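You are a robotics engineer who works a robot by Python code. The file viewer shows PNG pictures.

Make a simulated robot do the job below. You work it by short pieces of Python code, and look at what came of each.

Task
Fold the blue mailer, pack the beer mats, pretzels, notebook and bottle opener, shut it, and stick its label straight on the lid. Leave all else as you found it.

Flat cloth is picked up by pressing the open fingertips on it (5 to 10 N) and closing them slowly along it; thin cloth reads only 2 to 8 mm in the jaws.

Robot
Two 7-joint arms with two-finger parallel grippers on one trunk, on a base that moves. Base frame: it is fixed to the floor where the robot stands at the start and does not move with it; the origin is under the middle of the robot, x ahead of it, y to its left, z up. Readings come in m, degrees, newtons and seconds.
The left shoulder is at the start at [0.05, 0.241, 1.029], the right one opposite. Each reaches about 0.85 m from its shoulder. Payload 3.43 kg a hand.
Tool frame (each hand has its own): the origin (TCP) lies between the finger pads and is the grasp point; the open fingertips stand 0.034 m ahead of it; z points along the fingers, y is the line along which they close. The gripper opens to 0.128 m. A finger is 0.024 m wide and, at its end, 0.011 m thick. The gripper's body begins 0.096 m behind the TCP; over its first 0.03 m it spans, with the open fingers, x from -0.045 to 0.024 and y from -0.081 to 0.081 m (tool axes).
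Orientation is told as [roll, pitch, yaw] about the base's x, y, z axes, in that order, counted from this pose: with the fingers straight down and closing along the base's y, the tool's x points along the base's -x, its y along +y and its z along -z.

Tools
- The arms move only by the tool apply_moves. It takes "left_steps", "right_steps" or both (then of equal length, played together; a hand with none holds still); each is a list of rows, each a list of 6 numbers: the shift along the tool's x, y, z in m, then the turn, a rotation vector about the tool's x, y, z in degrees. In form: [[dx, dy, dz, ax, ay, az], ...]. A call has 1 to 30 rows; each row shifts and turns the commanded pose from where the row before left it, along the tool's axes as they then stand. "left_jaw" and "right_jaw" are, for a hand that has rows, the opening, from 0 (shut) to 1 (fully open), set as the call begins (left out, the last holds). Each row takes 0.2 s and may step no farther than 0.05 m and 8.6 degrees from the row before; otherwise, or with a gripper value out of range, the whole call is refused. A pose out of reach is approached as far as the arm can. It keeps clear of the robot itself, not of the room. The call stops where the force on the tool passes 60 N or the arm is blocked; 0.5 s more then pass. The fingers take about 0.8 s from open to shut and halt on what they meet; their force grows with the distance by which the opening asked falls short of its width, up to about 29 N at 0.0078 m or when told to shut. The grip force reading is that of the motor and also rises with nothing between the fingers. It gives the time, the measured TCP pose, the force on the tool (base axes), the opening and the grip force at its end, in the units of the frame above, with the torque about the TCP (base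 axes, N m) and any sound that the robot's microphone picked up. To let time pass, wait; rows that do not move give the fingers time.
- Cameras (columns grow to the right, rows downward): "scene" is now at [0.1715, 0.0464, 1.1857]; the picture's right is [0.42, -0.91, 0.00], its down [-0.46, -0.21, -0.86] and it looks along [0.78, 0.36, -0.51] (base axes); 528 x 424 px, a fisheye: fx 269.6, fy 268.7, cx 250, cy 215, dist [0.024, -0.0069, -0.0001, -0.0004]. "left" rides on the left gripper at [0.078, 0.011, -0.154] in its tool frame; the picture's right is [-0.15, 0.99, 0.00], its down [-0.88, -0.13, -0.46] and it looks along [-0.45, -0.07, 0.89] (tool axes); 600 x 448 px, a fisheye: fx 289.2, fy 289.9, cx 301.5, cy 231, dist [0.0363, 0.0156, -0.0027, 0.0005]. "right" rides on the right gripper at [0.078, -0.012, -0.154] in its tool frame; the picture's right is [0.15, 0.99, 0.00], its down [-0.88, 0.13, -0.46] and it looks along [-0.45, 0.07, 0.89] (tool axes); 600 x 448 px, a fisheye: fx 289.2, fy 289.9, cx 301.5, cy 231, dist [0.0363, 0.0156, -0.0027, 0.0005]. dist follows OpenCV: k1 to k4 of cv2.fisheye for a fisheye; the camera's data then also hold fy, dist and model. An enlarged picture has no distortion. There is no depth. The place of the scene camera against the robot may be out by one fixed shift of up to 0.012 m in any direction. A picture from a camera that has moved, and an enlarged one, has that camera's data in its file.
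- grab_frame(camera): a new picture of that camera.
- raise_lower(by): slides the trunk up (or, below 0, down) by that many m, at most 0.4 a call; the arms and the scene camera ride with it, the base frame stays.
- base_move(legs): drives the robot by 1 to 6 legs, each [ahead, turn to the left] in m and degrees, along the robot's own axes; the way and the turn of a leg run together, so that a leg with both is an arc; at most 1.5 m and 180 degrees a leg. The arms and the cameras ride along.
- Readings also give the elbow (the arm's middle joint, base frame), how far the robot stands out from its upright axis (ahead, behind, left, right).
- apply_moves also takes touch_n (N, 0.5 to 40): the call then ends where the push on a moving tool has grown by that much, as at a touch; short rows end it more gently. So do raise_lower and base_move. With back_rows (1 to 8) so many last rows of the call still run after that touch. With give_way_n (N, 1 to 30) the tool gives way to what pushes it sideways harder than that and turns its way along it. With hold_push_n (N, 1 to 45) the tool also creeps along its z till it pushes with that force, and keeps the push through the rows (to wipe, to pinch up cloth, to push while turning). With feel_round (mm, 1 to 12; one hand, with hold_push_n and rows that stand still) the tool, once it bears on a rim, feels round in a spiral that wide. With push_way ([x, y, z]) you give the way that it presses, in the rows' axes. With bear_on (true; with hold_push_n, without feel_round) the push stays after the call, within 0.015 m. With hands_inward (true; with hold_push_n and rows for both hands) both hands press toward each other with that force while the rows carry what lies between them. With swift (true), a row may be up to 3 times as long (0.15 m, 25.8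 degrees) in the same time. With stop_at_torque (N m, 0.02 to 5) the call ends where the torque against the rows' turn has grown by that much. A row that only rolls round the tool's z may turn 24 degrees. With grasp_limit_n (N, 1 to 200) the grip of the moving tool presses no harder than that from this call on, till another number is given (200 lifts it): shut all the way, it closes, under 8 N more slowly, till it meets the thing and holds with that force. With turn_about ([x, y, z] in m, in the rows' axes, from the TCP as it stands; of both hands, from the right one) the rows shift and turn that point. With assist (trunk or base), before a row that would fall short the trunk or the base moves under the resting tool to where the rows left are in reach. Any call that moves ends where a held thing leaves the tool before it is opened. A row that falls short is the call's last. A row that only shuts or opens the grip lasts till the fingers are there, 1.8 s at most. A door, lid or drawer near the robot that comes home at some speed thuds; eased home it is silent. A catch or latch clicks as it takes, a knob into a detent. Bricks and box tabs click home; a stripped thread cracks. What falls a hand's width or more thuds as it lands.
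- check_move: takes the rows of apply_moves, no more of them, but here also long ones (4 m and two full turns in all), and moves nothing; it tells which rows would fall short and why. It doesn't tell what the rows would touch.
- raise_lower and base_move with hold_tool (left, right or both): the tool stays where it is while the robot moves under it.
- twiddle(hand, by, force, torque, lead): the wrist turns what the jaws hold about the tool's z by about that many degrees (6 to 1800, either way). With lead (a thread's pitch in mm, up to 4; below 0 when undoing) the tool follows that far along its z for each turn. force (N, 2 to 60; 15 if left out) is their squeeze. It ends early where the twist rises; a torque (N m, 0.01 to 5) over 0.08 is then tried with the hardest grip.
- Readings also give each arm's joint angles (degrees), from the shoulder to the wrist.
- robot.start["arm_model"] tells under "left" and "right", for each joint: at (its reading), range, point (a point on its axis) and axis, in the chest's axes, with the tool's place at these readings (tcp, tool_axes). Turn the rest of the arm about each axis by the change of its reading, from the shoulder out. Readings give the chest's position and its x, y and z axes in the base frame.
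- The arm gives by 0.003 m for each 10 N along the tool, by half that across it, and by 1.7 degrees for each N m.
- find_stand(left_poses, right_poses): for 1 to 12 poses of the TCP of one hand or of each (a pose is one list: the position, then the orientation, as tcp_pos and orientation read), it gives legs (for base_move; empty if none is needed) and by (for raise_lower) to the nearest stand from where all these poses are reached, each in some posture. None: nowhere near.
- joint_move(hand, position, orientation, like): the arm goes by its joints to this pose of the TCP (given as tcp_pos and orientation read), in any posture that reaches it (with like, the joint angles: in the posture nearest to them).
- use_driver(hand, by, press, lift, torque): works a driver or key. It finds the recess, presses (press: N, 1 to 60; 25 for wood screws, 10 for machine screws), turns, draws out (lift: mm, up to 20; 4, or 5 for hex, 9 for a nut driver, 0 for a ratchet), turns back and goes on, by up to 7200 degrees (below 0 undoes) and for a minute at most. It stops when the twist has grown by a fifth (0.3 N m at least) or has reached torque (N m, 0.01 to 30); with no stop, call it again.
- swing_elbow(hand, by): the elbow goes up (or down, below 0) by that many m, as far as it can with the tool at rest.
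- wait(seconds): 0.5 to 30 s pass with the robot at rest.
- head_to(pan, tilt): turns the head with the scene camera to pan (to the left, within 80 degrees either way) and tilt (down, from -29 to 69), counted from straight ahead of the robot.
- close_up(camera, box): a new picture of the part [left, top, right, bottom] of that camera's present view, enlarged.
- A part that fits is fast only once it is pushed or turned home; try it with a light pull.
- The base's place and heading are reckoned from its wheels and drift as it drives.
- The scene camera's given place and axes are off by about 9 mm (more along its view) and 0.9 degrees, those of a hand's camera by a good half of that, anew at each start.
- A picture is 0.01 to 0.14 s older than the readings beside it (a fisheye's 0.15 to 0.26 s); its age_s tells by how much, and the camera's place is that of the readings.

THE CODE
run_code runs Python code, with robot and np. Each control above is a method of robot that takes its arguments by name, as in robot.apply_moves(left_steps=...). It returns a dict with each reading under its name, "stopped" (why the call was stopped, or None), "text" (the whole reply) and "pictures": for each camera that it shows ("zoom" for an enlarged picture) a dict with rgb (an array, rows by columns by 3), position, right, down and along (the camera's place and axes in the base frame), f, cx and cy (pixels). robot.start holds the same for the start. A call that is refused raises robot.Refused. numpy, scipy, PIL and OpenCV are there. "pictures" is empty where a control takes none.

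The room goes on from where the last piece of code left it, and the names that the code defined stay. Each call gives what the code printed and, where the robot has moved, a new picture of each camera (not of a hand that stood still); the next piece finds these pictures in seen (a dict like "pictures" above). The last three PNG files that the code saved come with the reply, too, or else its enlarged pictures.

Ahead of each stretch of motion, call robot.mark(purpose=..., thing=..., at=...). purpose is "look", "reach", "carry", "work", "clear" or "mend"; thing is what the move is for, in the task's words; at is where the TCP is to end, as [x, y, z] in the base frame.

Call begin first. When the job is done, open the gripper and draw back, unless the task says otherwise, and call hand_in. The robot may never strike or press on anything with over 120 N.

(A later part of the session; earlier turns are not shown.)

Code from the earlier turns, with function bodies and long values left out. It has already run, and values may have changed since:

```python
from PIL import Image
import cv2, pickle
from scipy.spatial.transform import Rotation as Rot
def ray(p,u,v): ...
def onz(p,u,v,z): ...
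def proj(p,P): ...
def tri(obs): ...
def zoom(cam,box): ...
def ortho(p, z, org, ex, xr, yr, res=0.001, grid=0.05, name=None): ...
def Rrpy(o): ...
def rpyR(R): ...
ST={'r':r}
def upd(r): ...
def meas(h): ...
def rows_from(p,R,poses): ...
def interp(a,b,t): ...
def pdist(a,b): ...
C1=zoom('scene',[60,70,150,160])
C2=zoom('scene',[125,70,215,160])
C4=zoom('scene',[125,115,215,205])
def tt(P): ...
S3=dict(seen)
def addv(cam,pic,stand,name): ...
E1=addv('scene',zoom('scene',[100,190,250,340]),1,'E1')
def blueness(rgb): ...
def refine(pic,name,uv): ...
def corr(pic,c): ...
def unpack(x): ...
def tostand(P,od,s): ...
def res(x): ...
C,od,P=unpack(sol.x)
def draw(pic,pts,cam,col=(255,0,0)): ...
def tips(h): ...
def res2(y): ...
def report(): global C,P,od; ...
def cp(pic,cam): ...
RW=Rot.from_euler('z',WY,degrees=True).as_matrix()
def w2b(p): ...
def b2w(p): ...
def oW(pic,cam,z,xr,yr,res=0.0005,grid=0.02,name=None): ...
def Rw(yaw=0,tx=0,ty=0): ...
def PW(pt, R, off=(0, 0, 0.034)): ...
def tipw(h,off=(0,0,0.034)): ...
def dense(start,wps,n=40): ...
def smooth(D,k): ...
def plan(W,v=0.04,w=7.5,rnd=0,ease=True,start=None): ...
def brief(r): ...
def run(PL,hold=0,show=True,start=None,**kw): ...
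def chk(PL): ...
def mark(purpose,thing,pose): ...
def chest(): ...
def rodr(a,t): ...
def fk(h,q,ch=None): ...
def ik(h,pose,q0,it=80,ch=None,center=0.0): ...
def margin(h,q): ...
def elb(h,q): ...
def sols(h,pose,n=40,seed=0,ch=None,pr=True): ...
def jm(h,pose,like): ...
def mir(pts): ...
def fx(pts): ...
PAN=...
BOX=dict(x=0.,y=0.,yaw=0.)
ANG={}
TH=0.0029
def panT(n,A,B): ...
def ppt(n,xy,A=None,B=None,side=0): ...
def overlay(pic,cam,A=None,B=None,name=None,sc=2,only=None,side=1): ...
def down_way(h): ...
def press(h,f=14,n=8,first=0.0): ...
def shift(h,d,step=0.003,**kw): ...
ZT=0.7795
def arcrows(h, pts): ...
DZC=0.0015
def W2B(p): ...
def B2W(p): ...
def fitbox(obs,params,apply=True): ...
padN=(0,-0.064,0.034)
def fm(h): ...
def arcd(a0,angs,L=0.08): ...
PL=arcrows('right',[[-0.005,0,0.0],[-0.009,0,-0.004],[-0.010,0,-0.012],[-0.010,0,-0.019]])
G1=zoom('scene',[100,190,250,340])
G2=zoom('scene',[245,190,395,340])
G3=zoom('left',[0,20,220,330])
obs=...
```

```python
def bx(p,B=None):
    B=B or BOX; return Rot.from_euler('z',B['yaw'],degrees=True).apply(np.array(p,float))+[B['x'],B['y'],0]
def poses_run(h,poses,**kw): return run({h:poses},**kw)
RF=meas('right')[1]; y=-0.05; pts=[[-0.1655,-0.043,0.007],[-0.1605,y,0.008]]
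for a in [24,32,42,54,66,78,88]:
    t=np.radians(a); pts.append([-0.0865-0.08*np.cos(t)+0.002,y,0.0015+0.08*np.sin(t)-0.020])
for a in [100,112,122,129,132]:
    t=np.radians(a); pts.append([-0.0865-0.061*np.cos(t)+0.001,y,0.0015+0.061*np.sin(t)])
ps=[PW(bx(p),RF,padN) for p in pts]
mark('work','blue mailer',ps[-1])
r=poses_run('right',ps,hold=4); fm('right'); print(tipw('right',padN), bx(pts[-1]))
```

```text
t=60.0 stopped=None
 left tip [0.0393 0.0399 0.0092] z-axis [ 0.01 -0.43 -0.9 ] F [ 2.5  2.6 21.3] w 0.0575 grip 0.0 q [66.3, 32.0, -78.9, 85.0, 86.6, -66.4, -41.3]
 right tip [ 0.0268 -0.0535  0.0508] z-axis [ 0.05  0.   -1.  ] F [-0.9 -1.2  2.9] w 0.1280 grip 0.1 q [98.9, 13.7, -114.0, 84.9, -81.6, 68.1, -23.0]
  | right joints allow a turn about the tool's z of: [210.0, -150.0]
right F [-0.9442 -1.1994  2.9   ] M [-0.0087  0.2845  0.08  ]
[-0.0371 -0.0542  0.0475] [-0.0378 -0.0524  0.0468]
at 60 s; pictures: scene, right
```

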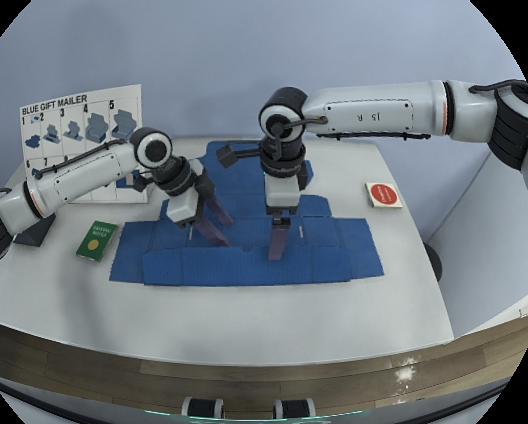

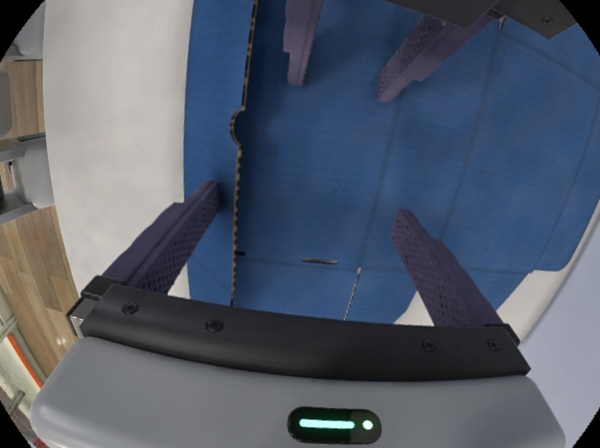

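```python
pts=[]
for a in [124,112,98,84,72]:
    t=np.radians(a); pts.append([-0.0865-0.062*np.cos(t),y,0.0015+0.062*np.sin(t)])
ps=[PW(bx(p),RF,padN) for p in pts]
mark('clear','blue mailer',ps[-1])
r=poses_run('right',ps,hold=2); fm('right'); print(tipw('right',padN))
G1=zoom('scene',[100,190,250,340]);G2=zoom('scene',[245,190,395,340])
Image.fromarray(np.hstack([G1['rgb'],G2['rgb']])).save('a.png')
```

```text
t=61.6 stopped=None
 left tip [0.0394 0.04   0.0092] z-axis [ 0.01 -0.43 -0.9 ] F [ 2.7  3.9 20.9] w 0.0575 grip 0.1 q [66.5, 32.1, -78.8, 85.3, 86.7, -66.6, -41.1]
 right tip [-0.0357 -0.0506  0.0627] z-axis [ 0.07  0.   -1.  ] F [-1.1 -0.6 -0.7] w 0.1280 grip 0.1 q [104.0, 16.5, -115.3, 101.5, -84.6, 66.2, -9.1]
  | right joints allow a turn about the tool's z of: [180.0, -160.0]
right F [-1.0573 -0.6017 -0.7   ] M [-0.0178 -0.0385  0.04  ]
[-0.0995 -0.0507  0.058 ]
at 62 s; pictures: scene, right, a.png
```

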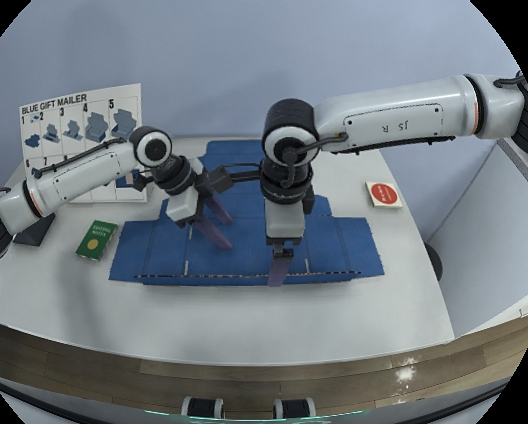

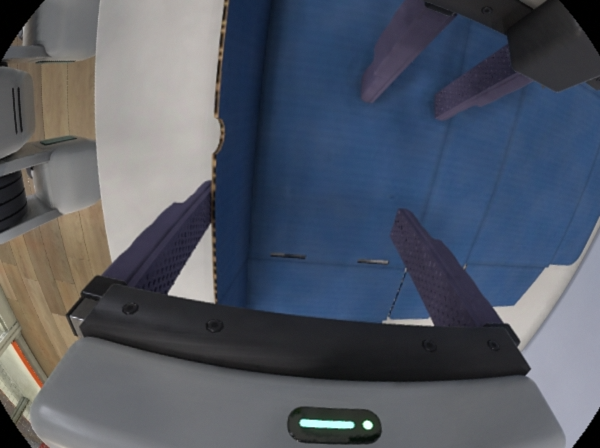

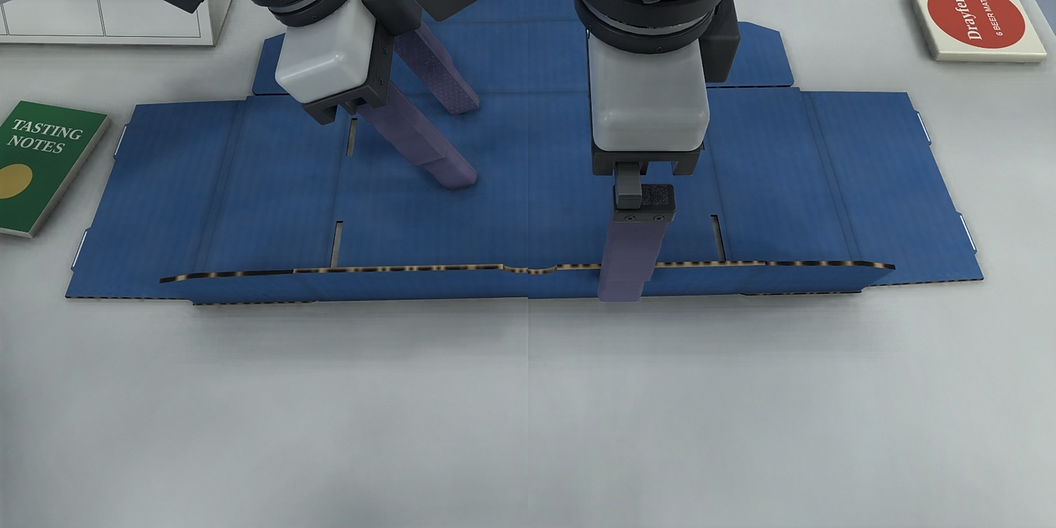

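```python
ANG['F']=77
obs=[(G1,'scene','iL',(-0.0803,0.2993),refine(G1,'i',(66,295))),(G1,'scene','iL',(0.0803,0.2993),refine(G1,'i',(137,104))),(G2,'scene','iR',(-0.0803,-0.2993),refine(G2,'i',(984-528,278))),(G2,'scene','iR',(0.0803,-0.2993),refine(G2,'i',(907-528,93))),
(G1,'scene','eFL',(-0.1487,0.212),(161,280),0),(G2,'scene','eFR',(-0.1487,-0.212),(894-528,266),0),(G1,'scene','F',(-0.1662,0.1305),(294,270.5),0),(G2,'scene','F',(-0.1662,-0.1305),(765-528,262.5),0)]
fitbox(obs,['x','y','yaw','F'])
G3=zoom('right',[170,130,270,230])
print(ppt('F',(-0.1662,-0.05),side=-1),tipw('right',(0,-0.064,0.012)))
```

```text
{'x': 0.0063, 'y': -0.0014, 'yaw': 1.2608, 'F': 76.8854} res [ 0.3 -0.2  0.2  0.1 -0.3 -0.4 -0.1  0.3 -0.9  0.3  0.6  0.4 -1.1 -0.4  1.3 -0.7]
[-0.0986 -0.0537  0.0787] [-0.1012 -0.0508  0.0799]
at 62 s; pictures: 085_zoom.png
```

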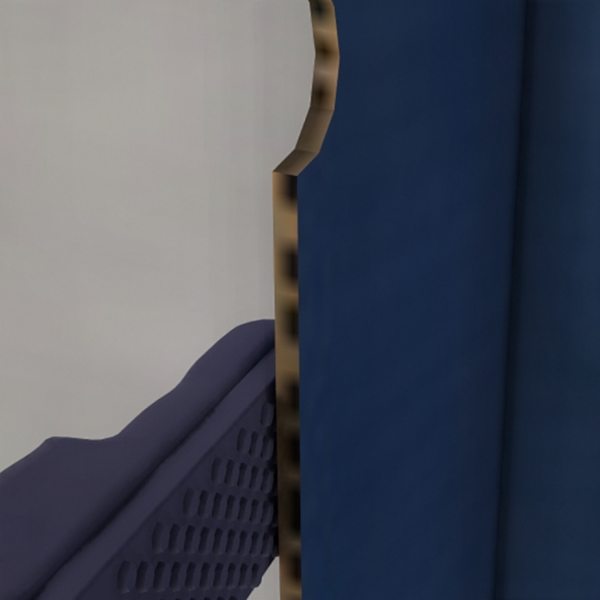

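```python
p,R=meas('right')
for t in [(0.012,-0.0645,0.034),(-0.012,-0.0645,0.034),(0.012,-0.0645,0.013),(-0.012,-0.0645,0.013)]: print(t,proj(cp(G3,'right'),p+R@np.array(t)))
r=robot.wait(seconds=1.0); upd(r); fm('right')
```

```text
(0.012, -0.0645, 0.034) [309.4415 303.5717]
(-0.012, -0.0645, 0.034) [307.0445 474.2489]
(0.012, -0.0645, 0.013) [259.4193 356.1108]
(-0.012, -0.0645, 0.013) [259.7078 540.6471]
right F [ 0.6266 -0.8351 -0.6   ] M [-0.0094 -0.0034  0.    ]
at 63 s; pictures: scene
```

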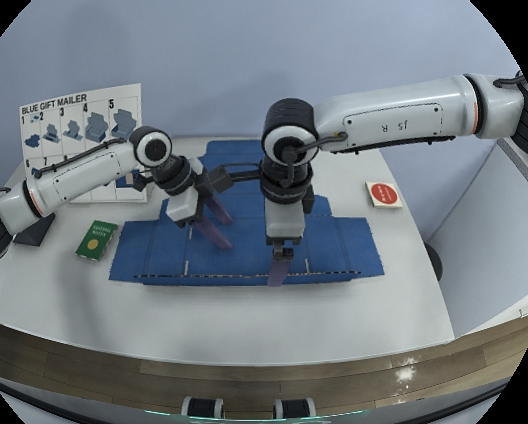

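```python
def hand_boxes(h,w):
    cy=0.011 if h=='left' else -0.012; B=[]
    for s in(1,-1):
        for nm,z0,z1,t,hx in(('tip',0,0.034,0.011,0.012),('finger',-0.07,0,0.017,0.012),('mount',-0.096,-0.07,0.019,0.014)):
            B.append((nm+('+' if s>0 else '-'),np.array([0,s*(w/2+t/2),(z0+z1)/2]),np.array([hx,t/2,(z1-z0)/2])))
    B.append(('body',np.array([-0.0105,0,-0.123]),np.array([0.0345,0.082,0.027])))
    B.append(('wrist',np.array([0,0,-0.215]),np.array([0.043,0.043,0.065])))
    B.append(('cam',np.array([0.086,cy,-0.168]),np.array([0.024,0.024,0.024])))
    return B
def drawhand(im,q,h,pose,w,sc=1,col=(255,60,60)):
    p,R=pose
    for nm,c,e in hand_boxes(h,w):
        cs=np.array([[i,j,k] for i in(-1,1) for j in(-1,1) for k in(-1,1)]); Pp=p+(c+cs*e)@R.T
        for i in range(8):
            for j in range(i):
                if np.abs(cs[i]-cs[j]).sum()==2:
                    uv=(proj(q,np.linspace(Pp[i],Pp[j],6))+0.5)*sc-0.5; cv2.polylines(im,[np.round(uv*16).astype(np.int32)],False,col,1,cv2.LINE_AA,4)
G=zoom('scene',[110,80,350,320]); im=cv2.resize(G['rgb'],None,fx=2,fy=2,interpolation=cv2.INTER_CUBIC)
for h in('left','right'): drawhand(im,cp(G,'scene'),h,meas(h),ST['r'][h+'_gripper_width'],2)
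Image.fromarray(im).save('a.png')
```

```text
at 63 s; pictures: a.png
```

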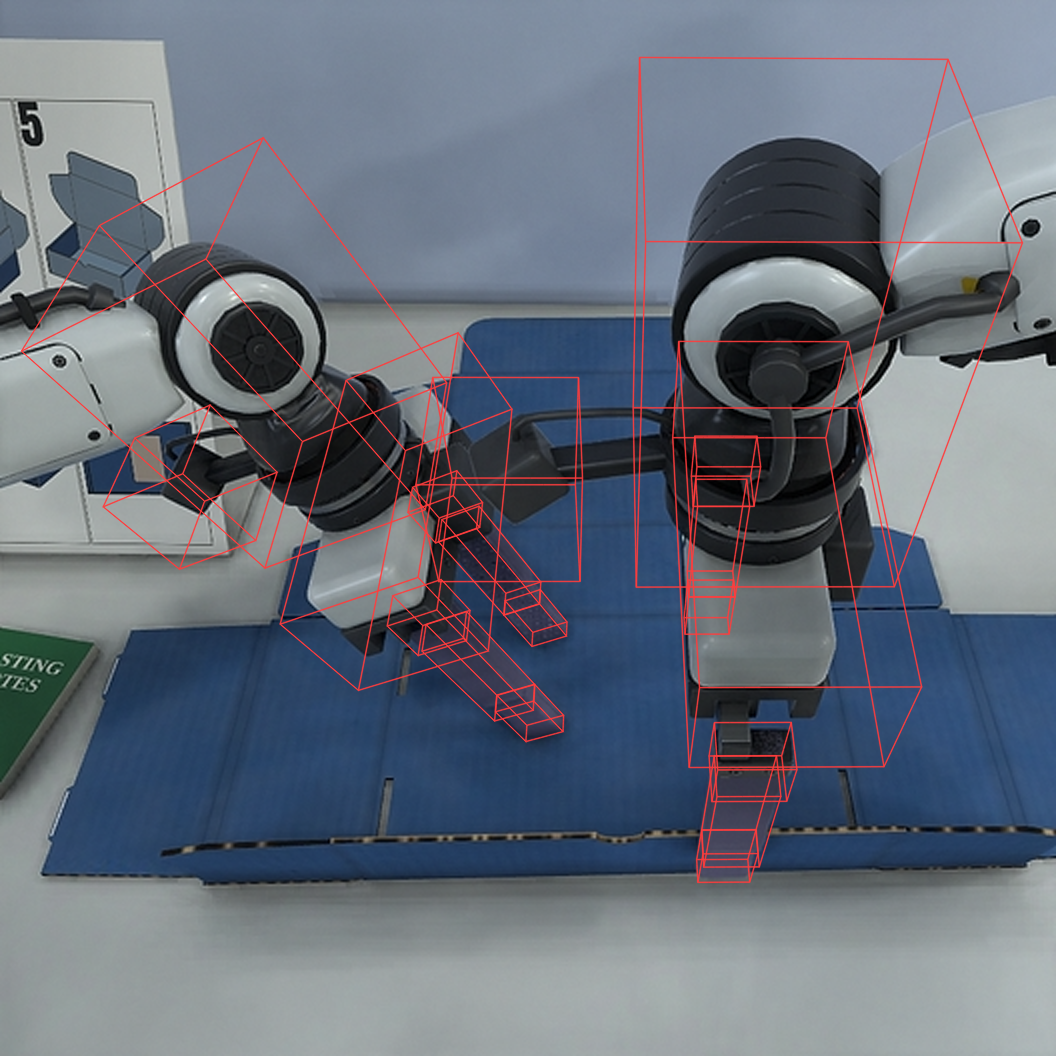

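```python
def arcF(angs,rad=0.062): return [[-0.0865-rad*np.cos(np.radians(a)),-0.05,0.0015+rad*np.sin(np.radians(a))] for a in angs]
ps=[PW(bx(p),RF,padN) for p in arcF([80,94,108,122,134,143,148,149])]
mark('work','blue mailer',ps[-1])
r=poses_run('right',ps,hold=3); fm('right'); q=tipw('right',padN); print(q, 180-np.degrees(np.arctan2(q[2]-0.0015,q[0]-bx([-0.0865,-0.05,0])[0])))
ps=[PW(bx(p),RF,padN) for p in arcF([142,128,112,96,82,74])]
mark('clear','blue mailer',ps[-1])
r=poses_run('right',ps,hold=1)
G1=zoom('scene',[100,190,250,340]);G2=zoom('scene',[245,190,395,340])
Image.fromarray(np.hstack([G1['rgb'],G2['rgb']])).save('a.png')
```

```text
t=64.8 stopped=None
 left tip [0.0393 0.04   0.0092] z-axis [ 0.01 -0.43 -0.9 ] F [ 2.3  3.1 23.3] w 0.0572 grip 0.1 q [66.4, 32.0, -78.8, 84.9, 86.7, -66.7, -41.3]
 right tip [ 0.0356 -0.0539  0.043 ] z-axis [ 0.04  0.   -1.  ] F [-4.8 -1.7 10.4] w 0.1280 grip 0.0 q [97.4, 12.4, -113.8, 80.6, -80.6, 68.6, -26.4]
  | right joints allow a turn about the tool's z of: [200.0, -140.0]
right F [-4.8214 -1.6655 10.4   ] M [-0.0354  0.85    0.08  ]
[-0.0283 -0.055   0.0405] 142.5135728549797
t=67.2 stopped=None
 left tip [0.0393 0.0399 0.0091] z-axis [ 0.01 -0.43 -0.9 ] F [ 1.4  3.7 23.3] w 0.0572 grip 0.1 q [66.2, 32.0, -78.9, 84.9, 86.6, -66.4, -41.4]
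 right tip [-0.0284 -0.0527  0.0589] z-axis [ 0.09  0.01 -1.  ] F [-1.3  0.1 -0.7] w 0.1280 grip 0.1 q [102.9, 16.7, -115.8, 101.1, -86.3, 65.0, -8.9]
  | right joints allow a turn about the tool's z of: [180.0, -160.0]
at 67 s; pictures: scene, right, a.png
```

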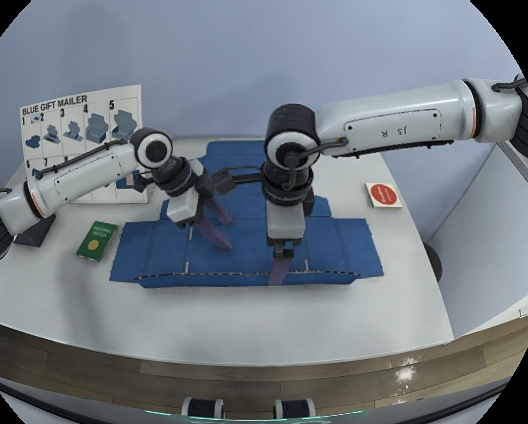

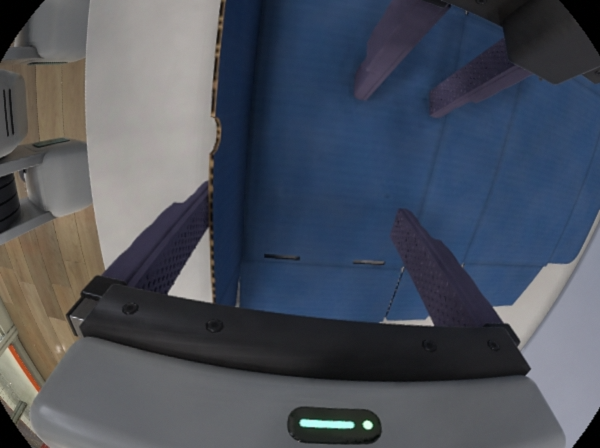

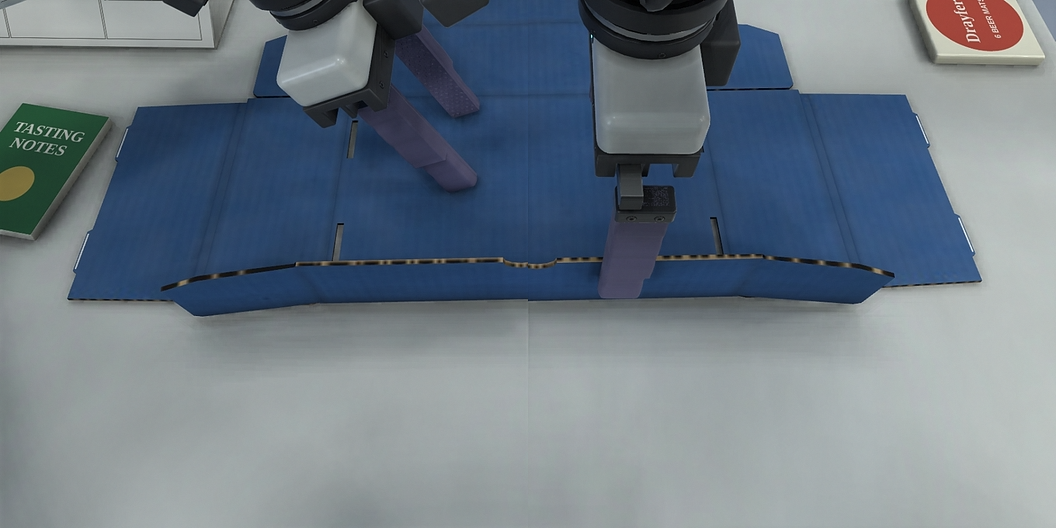

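```python
ANG.update(F=82,eFL=-8,eFR=-8)
obs=[(G1,'scene','iL',(-0.0803,0.2993),refine(G1,'i',(68,298))),(G1,'scene','iL',(0.0803,0.2993),refine(G1,'i',(138,107))),(G2,'scene','iR',(-0.0803,-0.2993),refine(G2,'i',(982-528,280))),(G2,'scene','iR',(0.0803,-0.2993),refine(G2,'i',(906-528,95))),
(G1,'scene','eFL',(-0.1487,0.212),(162,288),0),(G2,'scene','eFR',(-0.1487,-0.212),(894-528,275),0),(G1,'scene','F',(-0.1662,0.1305),(296,264),0),(G2,'scene','F',(-0.1662,-0.1305),(764-528,256),0)]
fitbox(obs,['x','y','yaw','F','eFL','eFR'])
print(ST['r']['chest position'],ST['r']['chest axes'],G1['position'],E1['position'])
a=overlay(seen['right'],'right',name='a.png')
```

```text
{'x': 0.0061, 'y': -0.0016, 'yaw': 1.2723, 'F': 80.4501, 'eFL': -4.8644, 'eFR': -5.3273} res [ 0.5 -0.1  0.3  0.4 -0.1 -0.3 -0.1  0.4 -0.3 -0.   0.2 -0.  -0.5  0.1  0.1 -0.1]
[0.119, -0.2718, 1.1634] [[0.9339, -0.3576, 0.0019], [0.3576, 0.9339, -0.0001], [-0.0017, 0.0007, 1.0]] [ 0.271  -0.3296  1.2859] [ 0.2727 -0.3304  1.2805]
at 67 s; pictures: a.png
```

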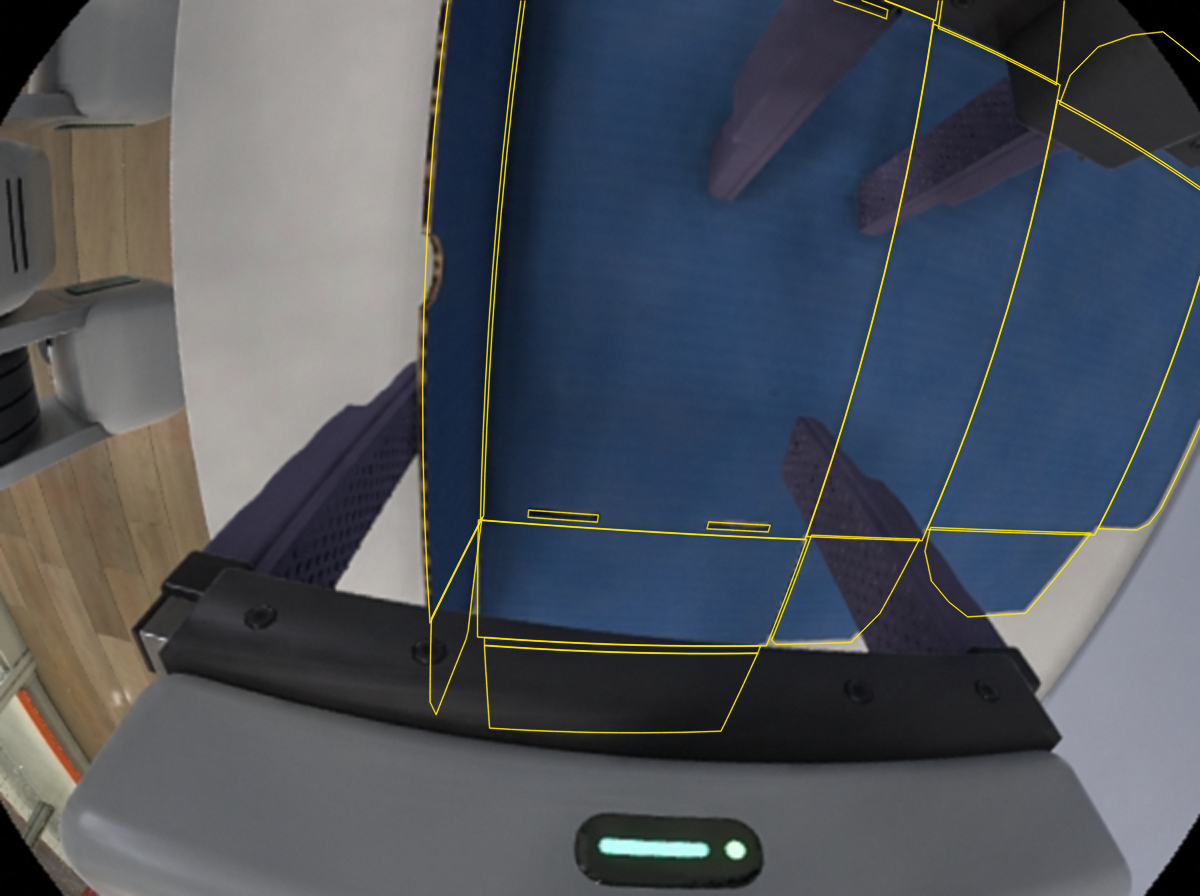

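```python
H1=zoom('scene',[350,160,420,230]); H2=zoom('scene',[55,205,135,275]); H3=zoom('scene',[0,75,175,220])
Image.fromarray(np.hstack([H1['rgb'],H2['rgb'],H3['rgb']])).save('a.png')
def up(pic,box,sc):
    a=pic['rgb'][box[1]:box[3],box[0]:box[2]]; return cv2.resize(a,None,fx=sc,fy=sc,interpolation=cv2.INTER_CUBIC)
Image.fromarray(np.hstack([up(S3['right'],(230,215,310,295),6),up(S3['left'],(295,135,375,215),6),up(S3['left'],(270,230,350,310),6)])).save('b.png')
```

```text
at 67 s; pictures: a.png, b.png
```

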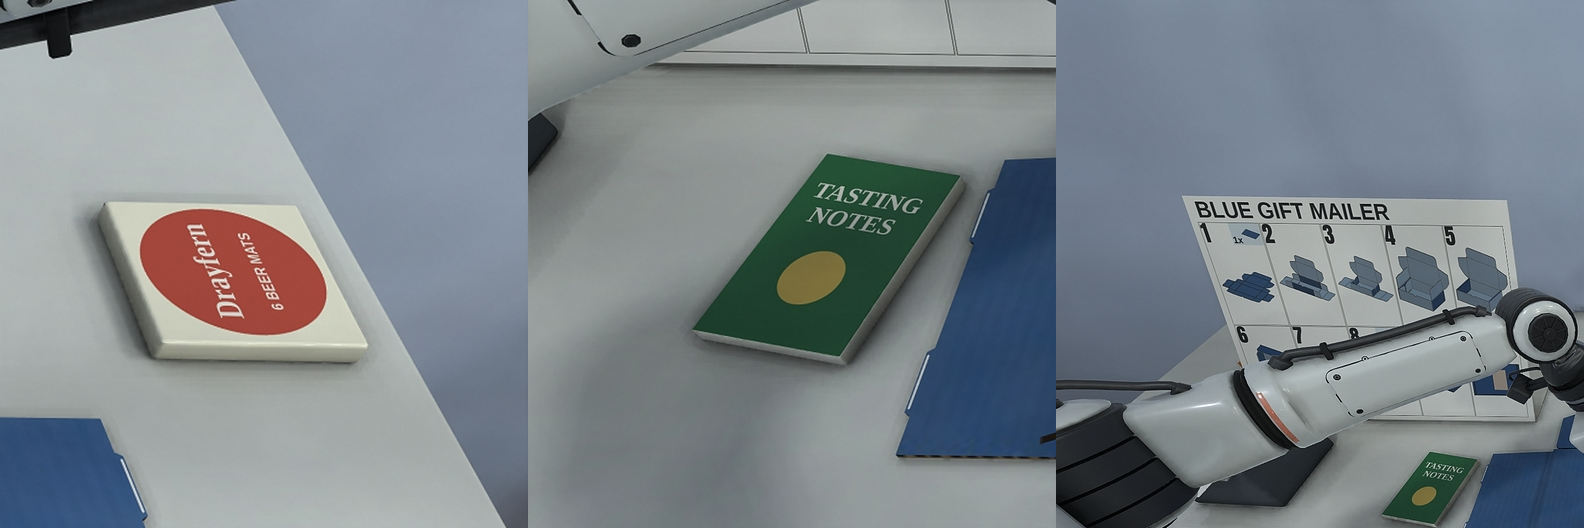

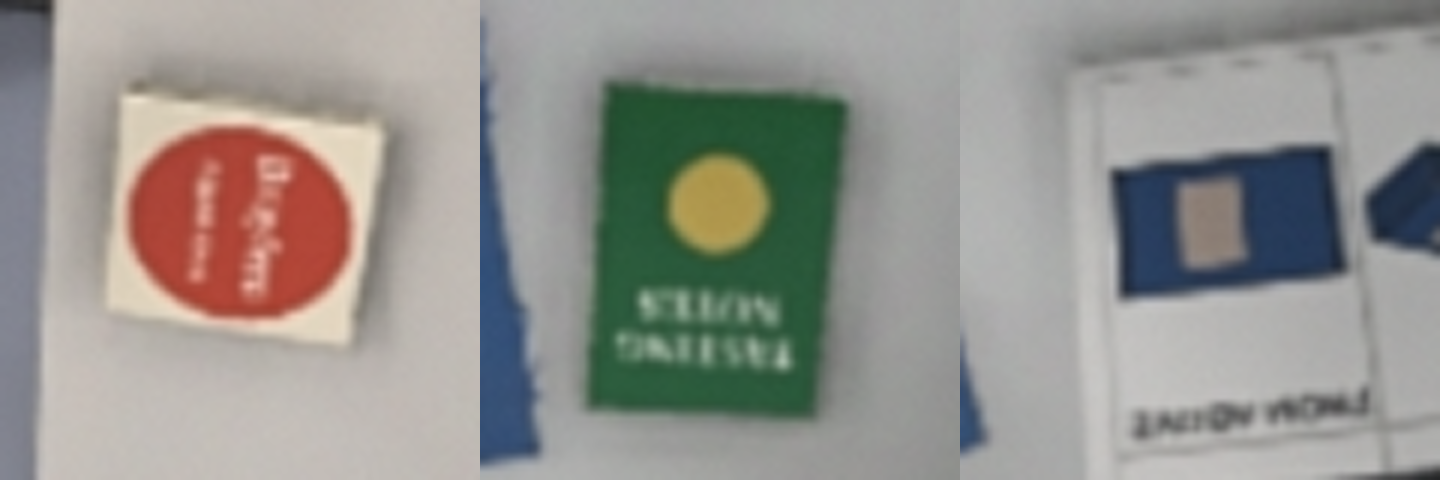

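```python
def triW(obs):
    X,e=tri([(cp(p,c),u,v) for p,c,u,v in obs]); return B2W(X),np.round(np.abs(e).max(),1)
def onW(pic,cam,u,v,z): return B2W(onz(cp(pic,cam),u,v,z+ZT+DZC))
f6=lambda u,v,x0,y0:(x0+(u+0.5)/6-0.5,y0+(v+0.5)/6-0.5)
for a,b in [((106,203),(352,347)),((296,206),(106,308)),((368,346),(122,93)),((159,343),(386,128))]: print('mats',triW([(H1,'scene',*a),(S3['right'],'right',*f6(*b,230,215))]))
for a,b in [((827-528,154),(815-480,418)),((960-528,176),(586-480,409)),((839-528,356),(606-480,83)),((694-528,329),(848-480,100))]: print('note',triW([(H2,'scene',*a),(S3['left'],'left',*f6(*b,295,135))]))
# card corners: earlier stand and present stand
def st0(pic):
    q=dict(pic); Rz=Rot.from_rotvec([0,0,-od[2]]); q['position']=Rz.apply(np.array(pic['position'])-[od[0],od[1],0])
    for k in('right','down','along'): q[k]=Rz.apply(np.array(pic[k]))
    return q
print('card TL',triW([(H3,'scene',1182-1056,196),(st0(C1),'scene',80,176)]))
print('card TR',triW([(H3,'scene',1507-1056,200),(st0(C2),'scene',430,88)]))
print('card BR',triW([(H3,'scene',1535-1056,419),(st0(C4),'scene',471,394)]))
print('table front',onW(S3['scene'],'scene',250,362,0),'right edge',onW(H1,'scene',400,335,0))
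```

```text
mats (array([ 0.2141, -0.3352,  0.0133]), np.float64(0.0))
mats (array([ 0.2121, -0.4242,  0.0128]), np.float64(1.6))
mats (array([ 0.1254, -0.4227,  0.0115]), np.float64(1.8))
mats (array([ 0.1271, -0.3334,  0.0106]), np.float64(2.9))
note (array([0.0775, 0.3864, 0.0092]), np.float64(1.2))
note (array([0.0639, 0.3147, 0.0091]), np.float64(0.8))
note (array([-0.0378,  0.3347,  0.009 ]), np.float64(1.0))
note (array([-0.0234,  0.4057,  0.0086]), np.float64(0.4))
card TL (array([0.2965, 0.6698, 0.2632]), np.float64(0.8))
card TR (array([0.2922, 0.2519, 0.264 ]), np.float64(0.4))
card BR (array([0.1475, 0.2552, 0.0023]), np.float64(1.9))
table front [-0.2321 -0.007   0.    ] right edge [ 0.1435 -0.4498  0.    ]
at 67 s; pictures: none, as the robot has not moved
```

```python
from matplotlib.path import Path as MPath
```

```text
Traceback (most recent call last):
  File "code47", line 2, in <module>
    from matplotlib.path import Path as MPath
ModuleNotFoundError: No module named 'matplotlib'
at 67 s; pictures: none, as the robot has not moved
```

```python
def polypts(poly,st=0.006):
    Pp=np.array(poly,float); c=(Pp*1000).astype(np.float32); lo,hi=Pp.min(0),Pp.max(0); out=[]
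    for x in np.arange(lo[0],hi[0],st):
        for y in np.arange(lo[1],hi[1],st):
            if cv2.pointPolygonTest(c,(float(x*1000),float(y*1000)),False)>0: out.append((x,y))
    for a,b in zip(Pp,np.roll(Pp,-1,0)): out+=list(np.linspace(a,b,int(np.linalg.norm(a-b)/0.003)+2))
    return np.c_[np.array(out),np.zeros(len(out))]
PPTS={n:polypts(PAN[n][3]) for n in PAN}
def quad(a,b,d,st=0.008):
    a,b,d=map(np.array,(a,b,d)); return np.array([a+(b-a)*s+(d-a)*t for s in np.linspace(0,1,int(np.linalg.norm(b-a)/st)+2) for t in np.linspace(0,1,int(np.linalg.norm(d-a)/st)+2)])
OBST={'mats':quad((0.215,-0.334,0.013),(0.213,-0.425,0.013),(0.125,-0.333,0.013)),'note':quad((0.0775,0.3864,0.009),(0.0639,0.3147,0.009),(-0.0234,0.4057,0.009)),
'card':quad((0.145,0.253,0.0),(0.145,0.67,0),(0.293,0.252,0.265)),'wall':quad((0.43,-0.6,0),(0.43,0.9,0),(0.43,-0.6,0.6),0.02)}
def scene_pts(A=None,B=None,roll=None):
    out=dict(OBST)
    for n in PAN:
        R,t=panT(n,ANG if A is None else A,B or BOX); q=PPTS[n]@R.T+t
        if roll: q=(q-roll[1])@roll[0].T+roll[1]
        out[n]=q
    return out
def toWpose(pose): return b2w(pose[0])-[0,0,ZT],RW.T@pose[1]
CS=np.array([[i,j,k] for i in(-1,1) for j in(-1,1) for k in(-1,1)])
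def clear(h,pose,w,S,lim=0.012,other=None):
    p,R=toWpose(pose); out={}; HB=hand_boxes(h,w); S=dict(S)
    if other:
        oh,op,ow=other; p2,R2=toWpose(op); g=np.array([[i,j,k] for i in np.linspace(-1,1,5) for j in np.linspace(-1,1,7) for k in np.linspace(-1,1,5)])
        S['OTHER']=np.vstack([p2+(c+g*e)@R2.T for nm,c,e in hand_boxes(oh,ow)])
    for n,Pp in S.items():
        q=(Pp-p)@R
        for nm,c,e in HB:
            d=np.abs(q-c)-e; sd=(np.linalg.norm(np.maximum(d,0),axis=1)+np.minimum(d.max(1),0)).min()-(TH/2 if n in PAN else 0)
            if sd<lim and sd<out.get(n,(9,))[0]: out[n]=(round(float(sd),4),nm)
    for nm,c,e in HB:
        z=(p+(c+CS*e)@R.T)[:,2].min()
        if z<lim and z<out.get('table',(9,))[0]: out['table']=(round(float(z),4),nm)
    return out
def pathclear(h,poses,w,S,lim=0.012,other=None,skip=()):
    best={}
    for i,ps in enumerate(poses):
        o=None if other is None else (other[0],other[1][i] if isinstance(other[1],list) else other[1],other[2])
        for n,v in clear(h,ps,w[i] if np.ndim(w) else w,S[i] if isinstance(S,list) else S,lim,o).items():
            if n not in skip and v[0]<best.get(n,(9,))[0]: best[n]=v+(i,)
    print(h,'clearance:',best)
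# left: up, over, down on the front wall; right: out to the side, leaning
xw=bx([-0.0865,0.04,0])[0]; yawB=BOX['yaw']
RH=Rw(-90+yawB,-25,0)
L1=PW([0.03,0.045,0.095],RH); L2=PW([xw-0.004,0.045,0.115],RH); L3=PW([xw-0.003,0.035,0.05],RH); L4=PW([xw,0.03,0.025],RH)
Rrod=Rw(-90,60,0); Rrod=RW@Rot.from_euler('z',-15,degrees=True).as_matrix()@RW.T@Rrod
R1=PW([-0.035,-0.06,0.115],Rw(-90,8,-3)); R2=PW([0.03,-0.16,0.125],Rw(-90,30,-3)); R3=PW([0.125,-0.222,0.06],Rrod); R4=PW([0.135,-0.228,0.016],Rrod)
PL=plan({'left':[L1,L2,L3,L4],'right':[R1,R2,R3,R4]},v=0.035,rnd=14); chk(PL); S=scene_pts()
pathclear('left',PL['left'],0.058,S,other=('right',PL['right'],0.128)); pathclear('right',PL['right'][:6],0.128,S); pathclear('right',PL['right'][6:],0.0,S)
for h in PL: print([np.round(toWpose(p)[0]+toWpose(p)[1][:,2]*0.034,3).tolist() for p in PL[h]])
```

```text
13 rows: every row is in reach
left clearance: {}
right clearance: {'F': (0.0005, 'tip-', 0)}
right clearance: {'table': (0.0056, 'tip+', 6)}
[[0.037, 0.041, 0.026], [0.034, 0.043, 0.06], [0.02, 0.045, 0.09], [-0.008, 0.045, 0.102], [-0.038, 0.045, 0.107], [-0.065, 0.045, 0.109], [-0.08, 0.043, 0.104], [-0.085, 0.042, 0.093], [-0.085, 0.039, 0.079], [-0.084, 0.037, 0.065], [-0.084, 0.035, 0.053], [-0.082, 0.032, 0.034], [-0.081, 0.03, 0.025]]
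[[-0.03, -0.054, 0.07], [-0.032, -0.057, 0.092], [-0.028, -0.07, 0.111], [-0.014, -0.093, 0.118], [0.004, -0.119, 0.12], [0.022, -0.145, 0.12], [0.041, -0.165, 0.114], [0.062, -0.18, 0.102], [0.083, -0.194, 0.088], [0.103, -0.207, 0.074], [0.119, -0.216, 0.062], [0.131, -0.226, 0.033], [0.135, -0.228, 0.016]]
at 67 s; pictures: scene
```

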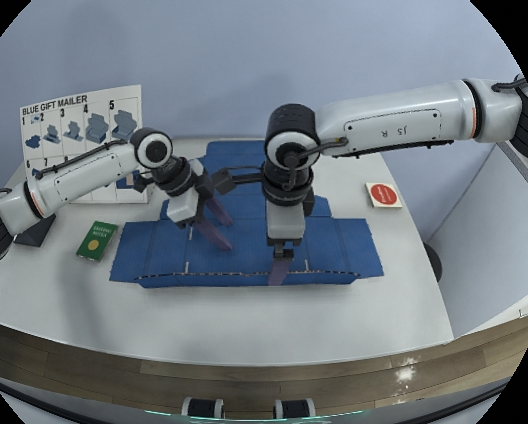

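```python
R1=PW([-0.042,-0.06,0.115],Rw(-90,8,-3))
mark('reach','blue mailer',L4)
PL=plan({'left':[L1,L2],'right':[R1,R2]},v=0.035,rnd=14); r=run(PL,show=False)
PL=plan({'left':[L3,L4],'right':[R3,R4]},v=0.035,rnd=14); r=run(PL,right_jaw=0.0)
```

```text
t=71.8 stopped=None
 left tip [-0.0809  0.0304  0.0253] z-axis [ 0.   -0.42 -0.91] F [ 1.  -0.6  0. ] w 0.0580 grip 0.1 q [63.5, 41.6, -81.0, 114.9, 76.1, -66.5, -17.8]
 right tip [ 0.1349 -0.2287  0.0178] z-axis [ 0.22  0.84 -0.5 ] F [ 0.2  0.3 -0.6] w 0.0004 grip 23.4 q [63.1, 40.6, -84.9, 41.7, -28.2, 66.1, -104.0]
  | left joints allow a turn about the tool's z of: [150.0, -220.0]
  | right joints allow a turn about the tool's z of: [290.0, -70.0]
at 72 s; pictures: scene, right, left
```

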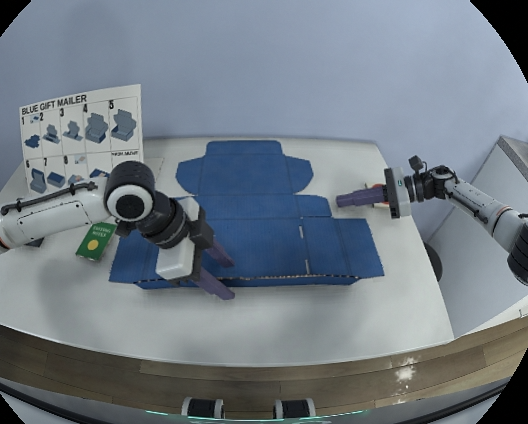

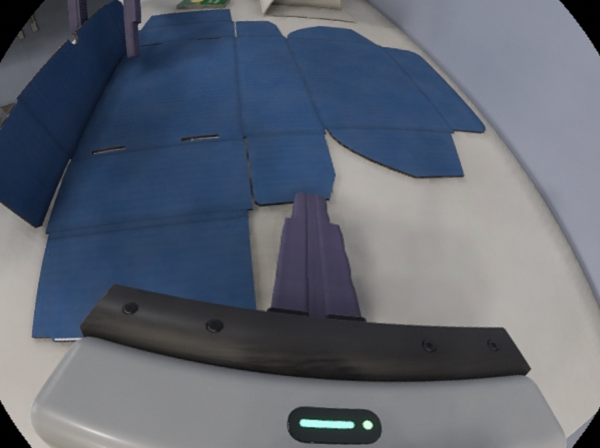

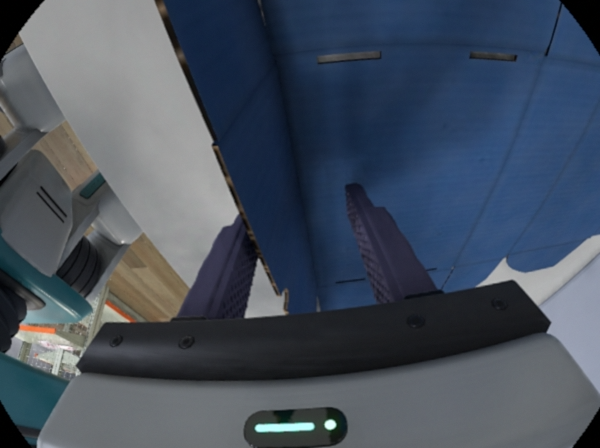

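```python
def jaw(h,v,**kw):
    r=upd(robot.apply_moves(**{h+'_steps':[[0.]*6],h+'_jaw':v},**kw)); return r
def xf(pose,Rm=np.eye(3),c=(0,0,0),d=(0,0,0)):
    # turn pose by Rm (work axes) about work point c, then shift by d
    cb=w2b(np.array(c,float)+[0,0,ZT]); Rb=RW@Rm@RW.T
    return (cb+Rb@(pose[0]-cb)+RW@np.array(d,float),Rb@pose[1])
Rx=lambda a:Rot.from_euler('x',a,degrees=True).as_matrix(); Ry=lambda a:Rot.from_euler('y',a,degrees=True).as_matrix(); Rz=lambda a:Rot.from_euler('z',a,degrees=True).as_matrix()
g0=meas('left')
g1=xf(g0,Rz(-BOX['yaw']),(BOX['x'],BOX['y'],0),(-0.07-BOX['x'],-BOX['y'],0))
g2=xf(g1,Rx(-9.5),(0,0.21,0))
mark('work','blue mailer',g2)
r=jaw('left',0.0); brief(r)
PL=plan({'left':[g1,g2]},v=0.02,w=3,rnd=8); r=run(PL,hold=1)
BOX.update(x=-0.07,y=0,yaw=0)
```

```text
t=73.3 stopped=None
 left tip [-0.0811  0.0304  0.0255] z-axis [ 0.   -0.42 -0.91] F [-0.7 -1.2  2.8] w 0.0026 grip 29.4 q [63.5, 41.6, -81.0, 115.0, 76.0, -66.4, -18.0]
 right tip [ 0.1345 -0.2287  0.0175] z-axis [ 0.22  0.84 -0.5 ] F [-0.1 -0.7 -0.7] w 0.0004 grip 22.6 q [63.1, 40.7, -84.9, 41.8, -28.2, 66.0, -104.0]
  | left joints allow a turn about the tool's z of: [150.0, -220.0]
t=75.4 stopped=None
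 left tip [-0.1561  0.0398  0.0512] z-axis [-0.01 -0.56 -0.83] F [ 0.2 -0.6 -0.4] w 0.0026 grip 29.2 q [58.6, 55.6, -80.4, 132.2, 75.8, -56.6, -16.9]
 right tip [ 0.1345 -0.2287  0.0175] z-axis [ 0.22  0.84 -0.5 ] F [0.  0.4 0. ] w 0.0004 grip 22.6 q [63.0, 40.7, -84.8, 41.7, -28.2, 66.1, -104.0]
  | left joints allow a turn about the tool's z of: [160.0, -190.0]
at 75 s; pictures: scene, left
```

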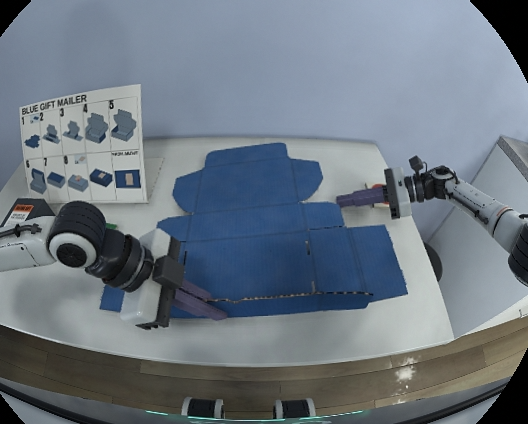

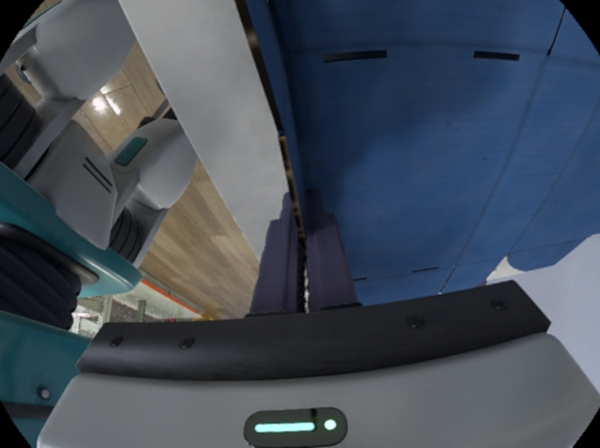

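```python
def grab(cam): return robot.grab_frame(camera=cam)['pictures'][cam]
K1=grab('right'); K2=zoom('right',[150,20,500,260]); K3=zoom('scene',[240,130,400,290])
Image.fromarray(np.hstack([K2['rgb'],np.pad(K3['rgb'],((0,72),(0,0),(0,0)))])).save('a.png')
```

```text
at 75 s; pictures: a.png
```

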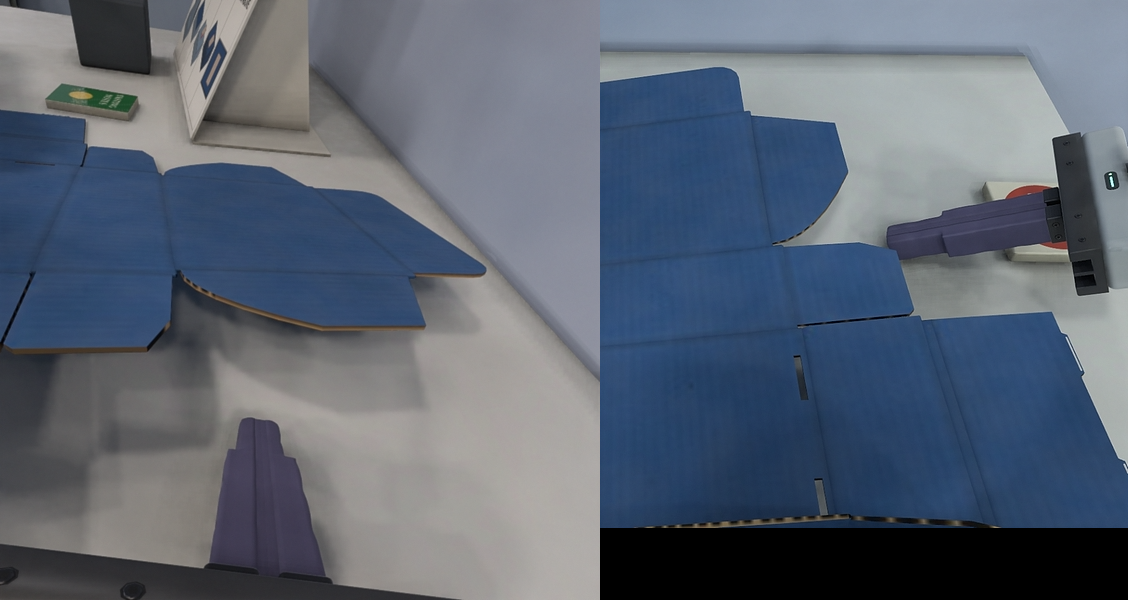

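```python
print('dust1',triW([(K2,'right',323,326),(K3,'scene',848-600,172)]),'dust2',triW([(K2,'right',425,324),(K3,'scene',835-600,123)]))
print('ear',triW([(K2,'right',148,346),(K3,'scene',898-600,250)]),'notch',triW([(K2,'right',179,270),(K3,'scene',773-600,245)]))
def Rrodf(pitch,yaw): return RW@Rz(-yaw)@RW.T@Rw(-90,90-pitch,0)
Sroll=scene_pts(dict(ANG,F=90),BOX,roll=(Rx(-9.5),np.array([0,0.21,0])))
I1=PW([0.133,-0.16,0.015],Rrodf(20,12)); I2=PW([0.136,-0.095,0.015],Rrodf(17,8))
PL=plan({'right':[I1,I2]},v=0.025,w=5,rnd=10); chk(PL); pathclear('right',PL['right'],0.0,Sroll)
for ps in (I2,): s=sols('right',ps)
for yaw,lean in((-90,52),(90,65)):
    Rl=Rw(yaw,-lean,0); hp=PW([-0.07-0.035,0.10,0.003],Rl,(0.012 if yaw<0 else -0.012,0,0.034)); print(yaw,lean); s=sols('left',hp)
    for a in (100,120,138): print(a,clear('left',hp,0.03,scene_pts(dict(ANG,B=a,lid=10)),0.015))
```

```text
dust1 (array([ 0.1737, -0.1901,  0.0602]), np.float64(1.4)) dust2 (array([ 0.2361, -0.19  ,  0.061 ]), np.float64(2.5))
ear (array([ 0.082 , -0.2096,  0.0652]), np.float64(0.8)) notch (array([ 0.1018, -0.1203,  0.0488]), np.float64(0.8))
7 rows: every row is in reach
right clearance: {'table': (0.0035, 'tip+', 6), 'iR': (0.0093, 'body', 3), 'eBR': (-0.0052, 'body', 6)}
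right [  50.   15.  -26.   25.  -74.   81. -106.] margin 23 elbow [-0.18 -0.32  0.2 ]
right [ 49.   7.  10.  25.  70. -89.  74.] margin 23 elbow [-0.18 -0.29  0.2 ]
right [  57.   21.  -73.   25.  -28.   73. -112.] margin 23 elbow [-0.17 -0.34  0.23]
right [ 49.  13. -18.  25.  97. -83.  74.] margin 23 elbow [-0.18 -0.31  0.2 ]
right [  68.   -1.  124.   25.  134.   94. -128.] margin 21 elbow [-0.14 -0.26  0.26]
right [  69.   19. -133.   25. -149.  -74.   55.] margin 14 elbow [-0.15 -0.33  0.27]
-90 52
left [ 11.  52. -31. 112.  95. -62. -65.] margin 32 elbow [-0.35  0.47  0.19]
left [ 14.  54. -36. 112. -83.  59. 114.] margin 32 elbow [-0.35  0.48  0.2 ]
left [ 45.  65. -77. 112. -65.  40. 107.] margin 32 elbow [-0.3   0.51  0.28]
left [100. -22. 147. 112. 103.  89.  -0.] margin 0 elbow [-0.12  0.13  0.42]
100 {'base': (0.0007, 'tip-'), 'eFL': (0.0086, 'body'), 'dL': (-0.0002, 'body'), 'table': (0.003, 'tip+')}
120 {'base': (0.0007, 'tip-'), 'eFL': (0.0086, 'body'), 'dL': (-0.018, 'body'), 'table': (0.003, 'tip+')}
138 {'base': (0.0007, 'tip-'), 'lid': (0.0147, 'finger+'), 'eFL': (0.0086, 'body'), 'dL': (-0.0201, 'body'), 'table': (0.003, 'tip+')}
90 65
left [  1.  42. -17. 102. 104. -70.  98.] margin 42 elbow [-0.39  0.44  0.15]
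left [  3.  47. -23. 102. -72.  65. -83.] margin 42 elbow [-0.38  0.46  0.17]
left [ 29.  63. -63. 102. -46.  45. -97.] margin 42 elbow [-0.32  0.5   0.25]
left [  92.  -14.  146.  102.  -79. -100.   -3.] margin 1 elbow [-0.11  0.17  0.38]
100 {'base': (0.0006, 'tip-'), 'eFL': (0.0025, 'body'), 'oL': (0.0137, 'tip-'), 'table': (0.003, 'tip+')}
120 {'base': (0.0006, 'tip-'), 'eBL': (0.0091, 'body'), 'eFL': (0.0025, 'body'), 'oL': (0.0137, 'tip-'), 'table': (0.003, 'tip+')}
138 {'base': (0.0006, 'tip-'), 'eBL': (0.0101, 'body'), 'eFL': (0.0025, 'body'), 'dL': (0.0086, 'body'), 'oL': (0.0137, 'tip-'), 'table': (0.003, 'tip+')}
at 75 s; pictures: scene
```

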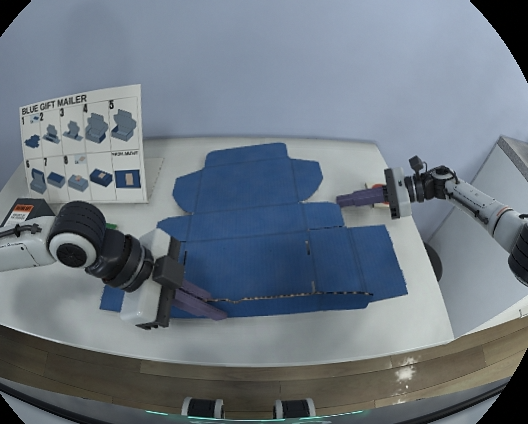

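```python
I1=PW([0.135,-0.17,0.016],Rrodf(22,11)); I2=PW([0.139,-0.107,0.016],Rrodf(19,7))
PL=plan({'right':[I1,I2]},v=0.025,w=5,rnd=10); chk(PL); pathclear('right',PL['right'],0.0,Sroll)
mark('reach','blue mailer',I2); r=run(PL)
g3=xf(g1,Rx(-6.0),(0,0.21,0))
mark('work','blue mailer',g3); r=run(plan({'left':[g3]},v=0.01,w=2))
Rl=Rw(-90,-55,0); hp=PW([-0.103,0.117,0.016],Rl,(0.012,0,0.034))
a1=PW([-0.157,0.075,0.125],Rw(-90,-36,0)); a2=PW([-0.112,0.10,0.115],Rw(-90,-46,0)); a3=PW([-0.104,0.112,0.06],Rl)
PL=plan({'left':[a1,a2,a3,hp]},v=0.03,rnd=14); chk(PL)
pathclear('left',PL['left'],0.03,scene_pts(dict(ANG,F=82),BOX,roll=(Rx(-6),np.array([0,0.21,0]))))
for a in (100,120,138): print(a,clear('left',xf(hp,d=(0,0,-0.013)),0.03,scene_pts(dict(ANG,B=a,lid=10)),0.015))
```

```text
6 rows: every row is in reach
right clearance: {'table': (0.0047, 'tip-', 4), 'eBR': (0.0068, 'body', 5)}
t=77.1 stopped=None
 left tip [-0.1559  0.0397  0.0513] z-axis [-0.01 -0.56 -0.83] F [-1.  -0.5  0.7] w 0.0026 grip 29.2 q [58.7, 55.5, -80.4, 132.2, 75.7, -56.7, -16.7]
 right tip [ 0.1394 -0.1094  0.0158] z-axis [ 0.12  0.94 -0.33] F [-0.4  0.2  0. ] w 0.0004 grip 22.6 q [60.4, 19.5, -79.3, 19.0, -24.9, 77.0, -113.6]
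  | right joints allow a turn about the tool's z of: [290.0, -60.0]
t=78.1 stopped=None
 left tip [-0.1553  0.0385  0.0456] z-axis [-0.   -0.52 -0.85] F [-0.7  0.1  1.1] w 0.0026 grip 28.6 q [59.2, 52.8, -81.2, 131.6, 73.1, -59.4, -13.7]
 right tip [ 0.1395 -0.1092  0.0156] z-axis [ 0.12  0.94 -0.33] F [ 0.3 -0.2 -0.9] w 0.0004 grip 23.1 q [60.4, 19.5, -79.3, 18.9, -24.8, 77.1, -113.7]
  | left joints allow a turn about the tool's z of: [160.0, -190.0]
9 rows: every row is in reach
left clearance: {'F': (0.0014, 'finger-', 0), 'base': (0.0038, 'tip+', 8)}
100 {'base': (0.0013, 'tip-'), 'dL': (0.0108, 'body'), 'oL': (0.0087, 'tip+'), 'table': (0.003, 'tip+')}
120 {'base': (0.0013, 'tip-'), 'dL': (-0.0013, 'body'), 'oL': (0.0087, 'tip+'), 'table': (0.003, 'tip+')}
138 {'base': (0.0013, 'tip-'), 'dL': (-0.003, 'body'), 'oL': (0.0087, 'tip+'), 'table': (0.003, 'tip+')}
at 78 s; pictures: scene, right, left
```

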